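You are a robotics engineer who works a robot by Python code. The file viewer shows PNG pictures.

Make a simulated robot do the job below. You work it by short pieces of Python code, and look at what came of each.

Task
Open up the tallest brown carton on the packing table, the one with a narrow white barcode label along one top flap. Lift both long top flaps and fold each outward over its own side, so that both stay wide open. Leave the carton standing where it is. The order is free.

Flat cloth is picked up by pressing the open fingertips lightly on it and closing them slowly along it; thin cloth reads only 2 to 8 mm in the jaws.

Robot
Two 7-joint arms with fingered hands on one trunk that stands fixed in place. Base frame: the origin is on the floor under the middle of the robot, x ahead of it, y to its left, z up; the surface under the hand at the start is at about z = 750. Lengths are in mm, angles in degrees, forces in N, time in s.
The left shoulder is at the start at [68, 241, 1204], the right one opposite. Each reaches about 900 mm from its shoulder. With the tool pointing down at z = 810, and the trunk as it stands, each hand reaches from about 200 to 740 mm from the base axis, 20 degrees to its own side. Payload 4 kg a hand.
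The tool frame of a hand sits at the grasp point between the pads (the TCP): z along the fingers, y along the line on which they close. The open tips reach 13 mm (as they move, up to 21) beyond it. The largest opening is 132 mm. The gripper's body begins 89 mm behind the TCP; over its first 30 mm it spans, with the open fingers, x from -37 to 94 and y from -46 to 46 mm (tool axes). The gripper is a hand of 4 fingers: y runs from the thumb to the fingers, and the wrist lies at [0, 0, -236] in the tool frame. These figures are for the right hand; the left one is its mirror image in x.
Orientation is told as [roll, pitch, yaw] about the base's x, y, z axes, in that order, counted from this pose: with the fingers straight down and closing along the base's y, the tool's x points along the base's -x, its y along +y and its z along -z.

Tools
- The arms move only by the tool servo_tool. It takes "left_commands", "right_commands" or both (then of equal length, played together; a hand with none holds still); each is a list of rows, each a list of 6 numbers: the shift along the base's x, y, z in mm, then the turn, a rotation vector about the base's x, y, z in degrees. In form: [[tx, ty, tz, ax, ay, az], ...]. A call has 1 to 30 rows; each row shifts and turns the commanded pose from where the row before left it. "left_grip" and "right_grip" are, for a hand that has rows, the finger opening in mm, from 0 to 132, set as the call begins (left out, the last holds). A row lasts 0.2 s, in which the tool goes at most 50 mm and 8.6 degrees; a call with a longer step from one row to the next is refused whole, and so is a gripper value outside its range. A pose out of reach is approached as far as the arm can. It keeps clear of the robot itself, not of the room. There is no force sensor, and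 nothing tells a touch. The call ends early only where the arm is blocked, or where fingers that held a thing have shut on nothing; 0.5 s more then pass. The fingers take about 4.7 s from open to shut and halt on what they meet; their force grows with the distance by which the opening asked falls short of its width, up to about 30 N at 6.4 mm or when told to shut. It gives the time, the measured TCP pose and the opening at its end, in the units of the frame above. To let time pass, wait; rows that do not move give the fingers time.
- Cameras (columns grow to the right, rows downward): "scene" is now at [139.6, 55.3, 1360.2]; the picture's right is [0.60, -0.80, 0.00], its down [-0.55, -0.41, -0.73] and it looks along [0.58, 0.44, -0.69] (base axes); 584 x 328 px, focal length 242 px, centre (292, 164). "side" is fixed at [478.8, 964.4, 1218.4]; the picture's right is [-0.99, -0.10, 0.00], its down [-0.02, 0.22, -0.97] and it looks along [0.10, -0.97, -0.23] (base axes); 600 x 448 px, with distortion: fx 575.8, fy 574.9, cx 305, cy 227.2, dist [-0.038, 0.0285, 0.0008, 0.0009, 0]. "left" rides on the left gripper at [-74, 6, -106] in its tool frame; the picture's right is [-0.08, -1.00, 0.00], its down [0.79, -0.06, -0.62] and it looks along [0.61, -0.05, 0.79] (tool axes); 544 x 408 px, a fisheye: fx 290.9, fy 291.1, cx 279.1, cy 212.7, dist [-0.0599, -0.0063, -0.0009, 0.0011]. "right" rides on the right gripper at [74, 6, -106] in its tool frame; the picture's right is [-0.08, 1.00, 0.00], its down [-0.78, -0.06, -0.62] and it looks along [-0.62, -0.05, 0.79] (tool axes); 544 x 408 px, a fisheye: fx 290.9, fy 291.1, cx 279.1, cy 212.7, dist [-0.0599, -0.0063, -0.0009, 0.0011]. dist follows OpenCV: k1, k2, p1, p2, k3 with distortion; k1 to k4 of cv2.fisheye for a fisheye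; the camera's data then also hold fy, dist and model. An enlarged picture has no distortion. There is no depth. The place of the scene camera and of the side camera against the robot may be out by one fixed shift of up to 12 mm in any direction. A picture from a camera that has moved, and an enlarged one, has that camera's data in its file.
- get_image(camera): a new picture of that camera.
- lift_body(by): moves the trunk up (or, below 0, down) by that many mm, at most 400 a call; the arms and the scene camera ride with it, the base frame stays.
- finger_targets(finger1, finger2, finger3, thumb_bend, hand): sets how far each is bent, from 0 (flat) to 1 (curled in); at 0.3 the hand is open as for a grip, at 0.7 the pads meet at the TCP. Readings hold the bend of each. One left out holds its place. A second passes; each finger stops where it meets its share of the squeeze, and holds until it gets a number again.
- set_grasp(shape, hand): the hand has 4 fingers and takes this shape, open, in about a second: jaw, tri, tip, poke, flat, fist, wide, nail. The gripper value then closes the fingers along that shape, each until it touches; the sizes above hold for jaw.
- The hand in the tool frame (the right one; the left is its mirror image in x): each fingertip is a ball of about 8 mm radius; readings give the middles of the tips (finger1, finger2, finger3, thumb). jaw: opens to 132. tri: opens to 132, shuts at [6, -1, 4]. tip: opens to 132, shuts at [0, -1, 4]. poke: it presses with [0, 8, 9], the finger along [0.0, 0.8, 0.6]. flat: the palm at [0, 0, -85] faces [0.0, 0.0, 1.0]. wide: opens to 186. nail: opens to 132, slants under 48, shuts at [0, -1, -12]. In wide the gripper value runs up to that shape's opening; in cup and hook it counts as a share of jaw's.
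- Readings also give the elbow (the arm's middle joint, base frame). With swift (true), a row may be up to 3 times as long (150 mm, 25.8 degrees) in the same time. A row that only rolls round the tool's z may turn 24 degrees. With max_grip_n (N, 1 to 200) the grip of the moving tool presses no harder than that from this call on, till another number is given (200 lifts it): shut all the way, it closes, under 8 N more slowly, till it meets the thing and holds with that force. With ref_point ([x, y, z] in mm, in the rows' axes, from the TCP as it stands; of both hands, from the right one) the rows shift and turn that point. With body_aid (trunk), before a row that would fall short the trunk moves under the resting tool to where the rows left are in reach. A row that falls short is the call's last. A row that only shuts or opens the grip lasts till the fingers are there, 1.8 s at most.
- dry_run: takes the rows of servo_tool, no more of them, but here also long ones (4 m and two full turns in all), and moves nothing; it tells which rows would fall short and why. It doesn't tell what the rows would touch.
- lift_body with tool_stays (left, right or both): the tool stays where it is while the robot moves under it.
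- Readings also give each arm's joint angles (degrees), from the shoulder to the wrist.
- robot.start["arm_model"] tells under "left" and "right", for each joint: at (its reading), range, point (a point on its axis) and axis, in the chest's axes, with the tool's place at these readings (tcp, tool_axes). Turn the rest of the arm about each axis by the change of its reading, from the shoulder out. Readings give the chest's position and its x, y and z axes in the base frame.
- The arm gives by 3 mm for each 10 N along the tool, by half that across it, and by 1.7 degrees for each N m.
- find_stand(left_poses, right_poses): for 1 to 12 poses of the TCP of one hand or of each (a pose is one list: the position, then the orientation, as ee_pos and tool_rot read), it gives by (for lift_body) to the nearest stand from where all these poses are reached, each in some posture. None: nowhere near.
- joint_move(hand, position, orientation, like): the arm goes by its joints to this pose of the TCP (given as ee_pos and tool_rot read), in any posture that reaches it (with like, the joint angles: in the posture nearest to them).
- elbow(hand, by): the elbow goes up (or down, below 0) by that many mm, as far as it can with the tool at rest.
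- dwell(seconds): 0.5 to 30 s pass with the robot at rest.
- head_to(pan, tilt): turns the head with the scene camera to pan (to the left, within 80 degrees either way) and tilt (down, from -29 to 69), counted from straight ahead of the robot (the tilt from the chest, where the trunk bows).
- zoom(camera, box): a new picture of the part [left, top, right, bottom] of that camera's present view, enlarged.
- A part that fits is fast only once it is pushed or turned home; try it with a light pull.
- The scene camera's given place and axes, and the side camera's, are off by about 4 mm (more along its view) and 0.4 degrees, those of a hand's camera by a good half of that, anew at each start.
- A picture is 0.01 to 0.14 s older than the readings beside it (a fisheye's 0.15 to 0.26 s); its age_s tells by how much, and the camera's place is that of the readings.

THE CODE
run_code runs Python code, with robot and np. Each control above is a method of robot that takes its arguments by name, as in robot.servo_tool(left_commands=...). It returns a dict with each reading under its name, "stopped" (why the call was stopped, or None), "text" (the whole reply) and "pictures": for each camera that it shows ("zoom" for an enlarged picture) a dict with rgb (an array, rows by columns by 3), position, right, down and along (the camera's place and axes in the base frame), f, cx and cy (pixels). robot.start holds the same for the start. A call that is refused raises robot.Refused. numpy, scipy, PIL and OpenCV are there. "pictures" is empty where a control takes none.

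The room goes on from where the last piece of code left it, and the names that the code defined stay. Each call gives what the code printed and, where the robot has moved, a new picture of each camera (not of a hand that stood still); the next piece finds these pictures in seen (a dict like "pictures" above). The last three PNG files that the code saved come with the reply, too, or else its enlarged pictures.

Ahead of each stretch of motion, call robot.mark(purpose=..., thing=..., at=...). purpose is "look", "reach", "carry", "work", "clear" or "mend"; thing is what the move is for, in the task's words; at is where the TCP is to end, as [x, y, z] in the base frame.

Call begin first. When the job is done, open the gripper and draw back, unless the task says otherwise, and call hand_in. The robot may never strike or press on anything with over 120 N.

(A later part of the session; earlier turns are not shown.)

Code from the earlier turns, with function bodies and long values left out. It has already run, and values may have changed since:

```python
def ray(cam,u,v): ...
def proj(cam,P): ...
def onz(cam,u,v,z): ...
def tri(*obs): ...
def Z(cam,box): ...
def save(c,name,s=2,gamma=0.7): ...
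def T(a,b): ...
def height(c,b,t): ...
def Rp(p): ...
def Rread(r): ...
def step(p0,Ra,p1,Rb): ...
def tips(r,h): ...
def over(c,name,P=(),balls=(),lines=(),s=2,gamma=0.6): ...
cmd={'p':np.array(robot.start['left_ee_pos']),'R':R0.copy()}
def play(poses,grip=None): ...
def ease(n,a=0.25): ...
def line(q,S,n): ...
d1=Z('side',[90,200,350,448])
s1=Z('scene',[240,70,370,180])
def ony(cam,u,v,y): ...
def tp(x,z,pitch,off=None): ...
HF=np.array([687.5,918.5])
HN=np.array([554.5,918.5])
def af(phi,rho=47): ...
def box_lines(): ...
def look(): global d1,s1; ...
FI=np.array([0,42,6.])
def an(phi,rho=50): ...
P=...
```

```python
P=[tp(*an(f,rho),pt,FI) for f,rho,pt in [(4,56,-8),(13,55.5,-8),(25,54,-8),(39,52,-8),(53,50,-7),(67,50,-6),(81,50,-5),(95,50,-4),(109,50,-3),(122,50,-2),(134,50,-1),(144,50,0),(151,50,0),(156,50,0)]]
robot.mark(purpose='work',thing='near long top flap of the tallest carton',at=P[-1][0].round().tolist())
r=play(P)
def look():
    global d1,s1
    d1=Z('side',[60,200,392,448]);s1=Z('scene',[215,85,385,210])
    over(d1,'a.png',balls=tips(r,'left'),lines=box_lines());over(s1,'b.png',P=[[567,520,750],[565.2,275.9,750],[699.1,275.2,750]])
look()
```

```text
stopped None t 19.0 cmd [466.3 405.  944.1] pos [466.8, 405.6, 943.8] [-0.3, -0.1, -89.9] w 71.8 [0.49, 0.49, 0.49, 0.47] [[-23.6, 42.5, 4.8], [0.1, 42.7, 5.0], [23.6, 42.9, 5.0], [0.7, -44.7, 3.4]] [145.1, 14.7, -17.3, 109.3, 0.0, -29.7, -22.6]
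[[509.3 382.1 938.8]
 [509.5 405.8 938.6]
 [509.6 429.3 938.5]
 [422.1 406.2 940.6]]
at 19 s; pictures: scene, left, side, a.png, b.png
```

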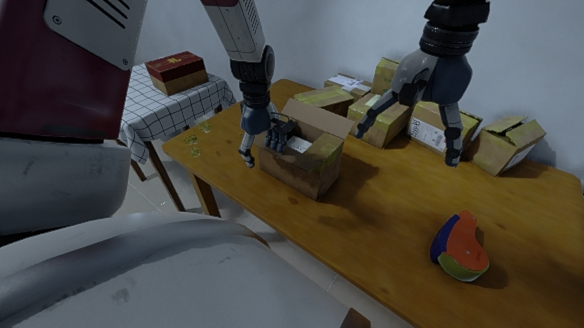

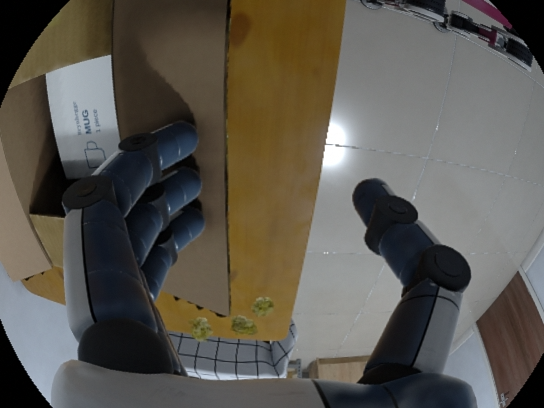

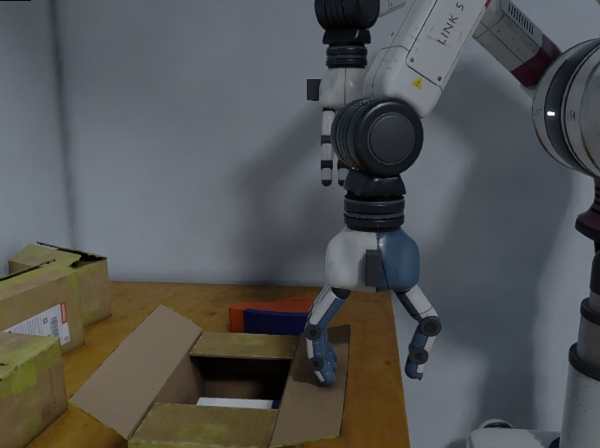

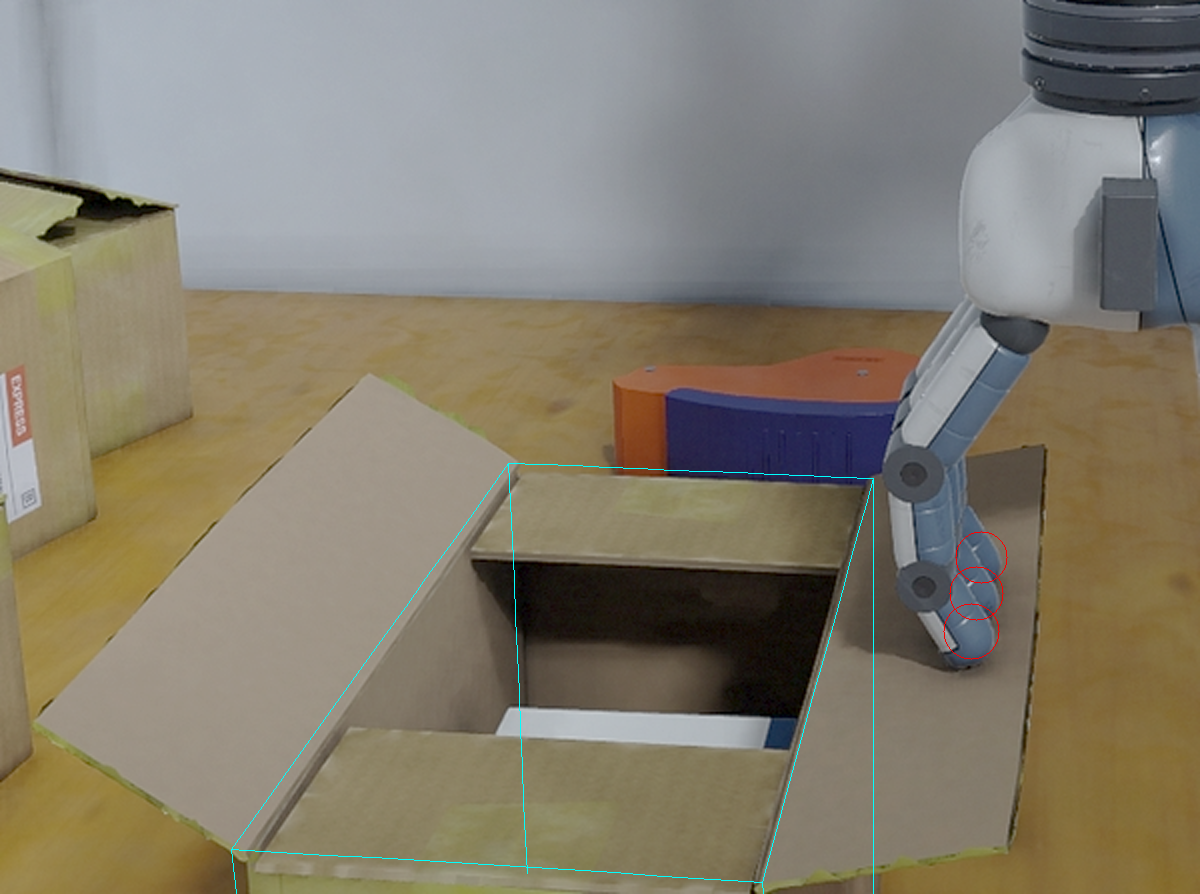

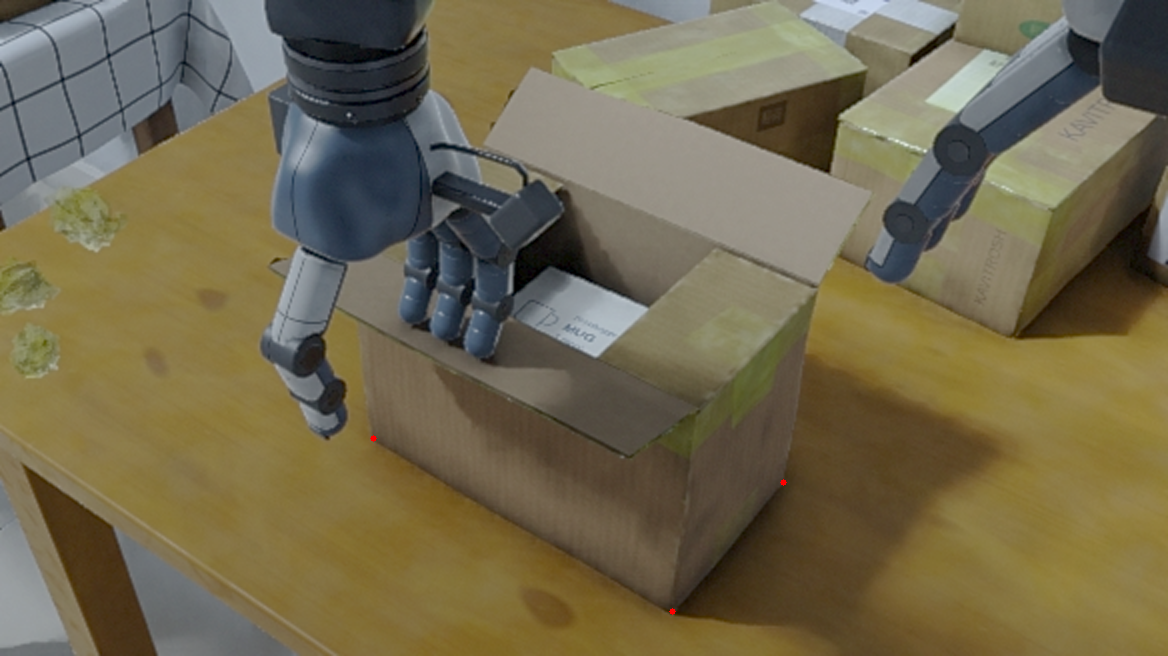

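```python
p0=cmd['p'].copy();goal=np.array([450,405,1100.]);mid=p0+[25,0,70]
P=[((1-s)**2*p0+2*s*(1-s)*mid+s*s*goal,Rp(0)) for s in ease(10,0.4)]
robot.mark(purpose='clear',thing='near long top flap of the tallest carton',at=goal.tolist())
r=play(P,grip=132)
look()
```

```text
stopped None t 21.4 cmd [ 450.  405. 1100.] pos [449.6, 405.8, 1099.5] [0.0, -0.1, -90.1] w 131.2 [0.3, 0.3, 0.3, 0.3] [[-23.1, 74.2, 4.6], [0.1, 74.9, 5.6], [23.8, 73.4, 5.0], [0.2, -74.6, 4.6]] [164.6, 8.1, -22.1, 108.3, 0.2, -50.8, -23.7]
[[ 523.8  382.6 1094.9]
 [ 524.5  405.8 1093.9]
 [ 523.   429.5 1094.5]
 [ 375.   406.1 1094.9]]
at 21 s; pictures: scene, left, side, a.png, b.png
```

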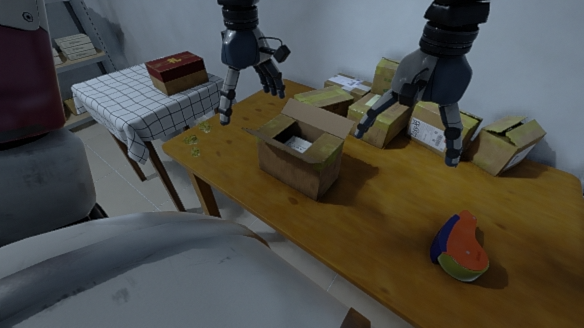

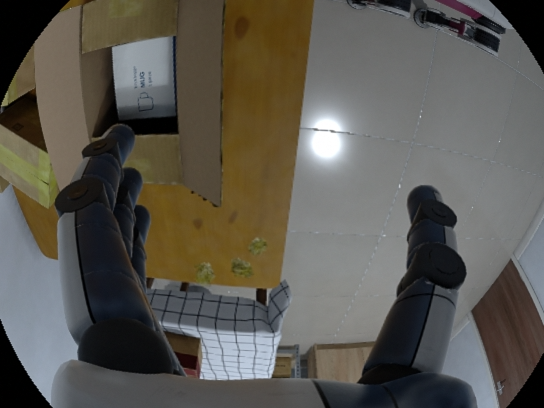

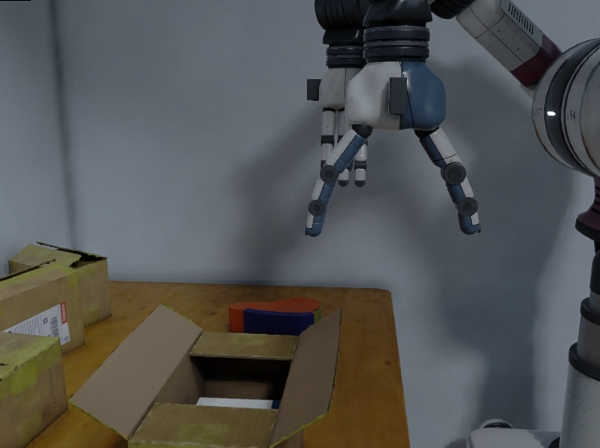

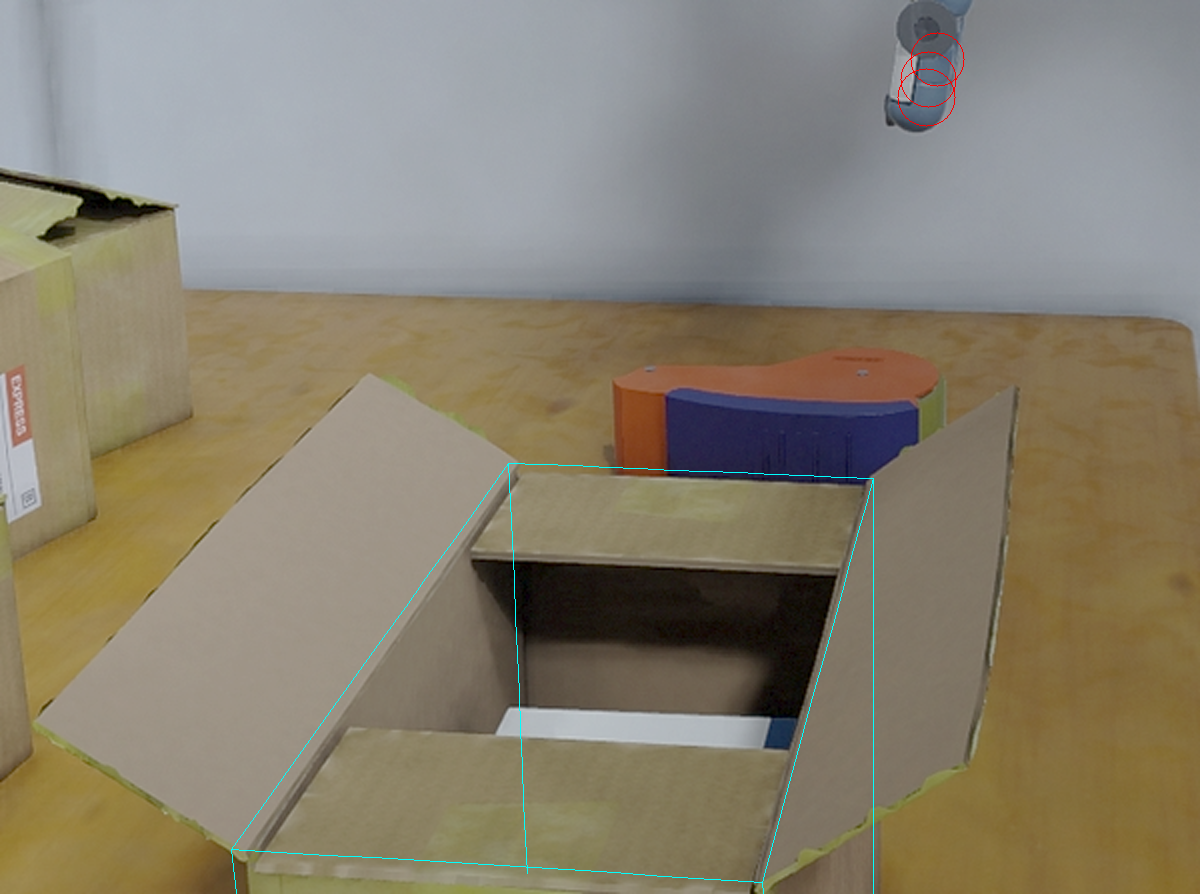

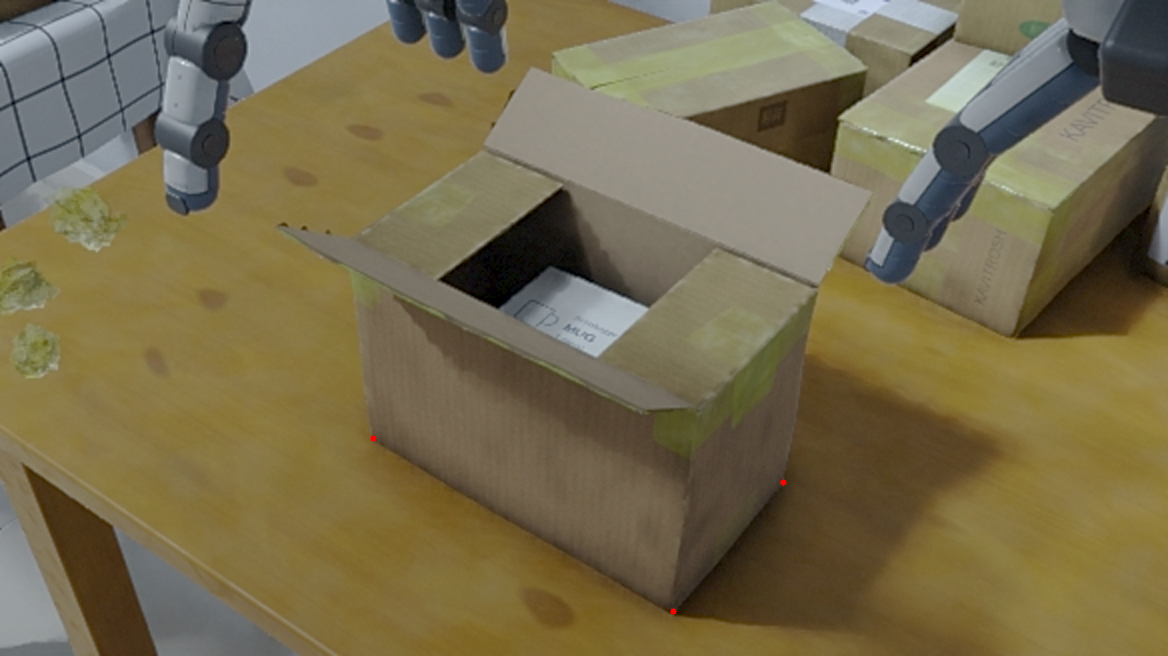

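```python
for n,(u,v,y),H,sg in [('near R',(1016,386,281),HN,1),('near L',(968,765,526),HN,1),('far R',(370,374,281),HF,-1),('far L',(35,722,525),HF,-1)]:
    p=ony(d1,u/2,v/2,y);print(n,p,np.degrees(np.arctan2(p[2]-H[1],sg*(p[0]-H[0]))).round(1))
```

```text
near R [503.2 281.  956.2] 143.7
near L [504.5 526.  954.4] 144.3
far R [738.5 281.  951.6] 147.0
far L [737.6 525.  951.3] 146.8
at 21 s; pictures: none, as the robot has not moved
```

Request:
hand_in()

```text
Handed in.
```

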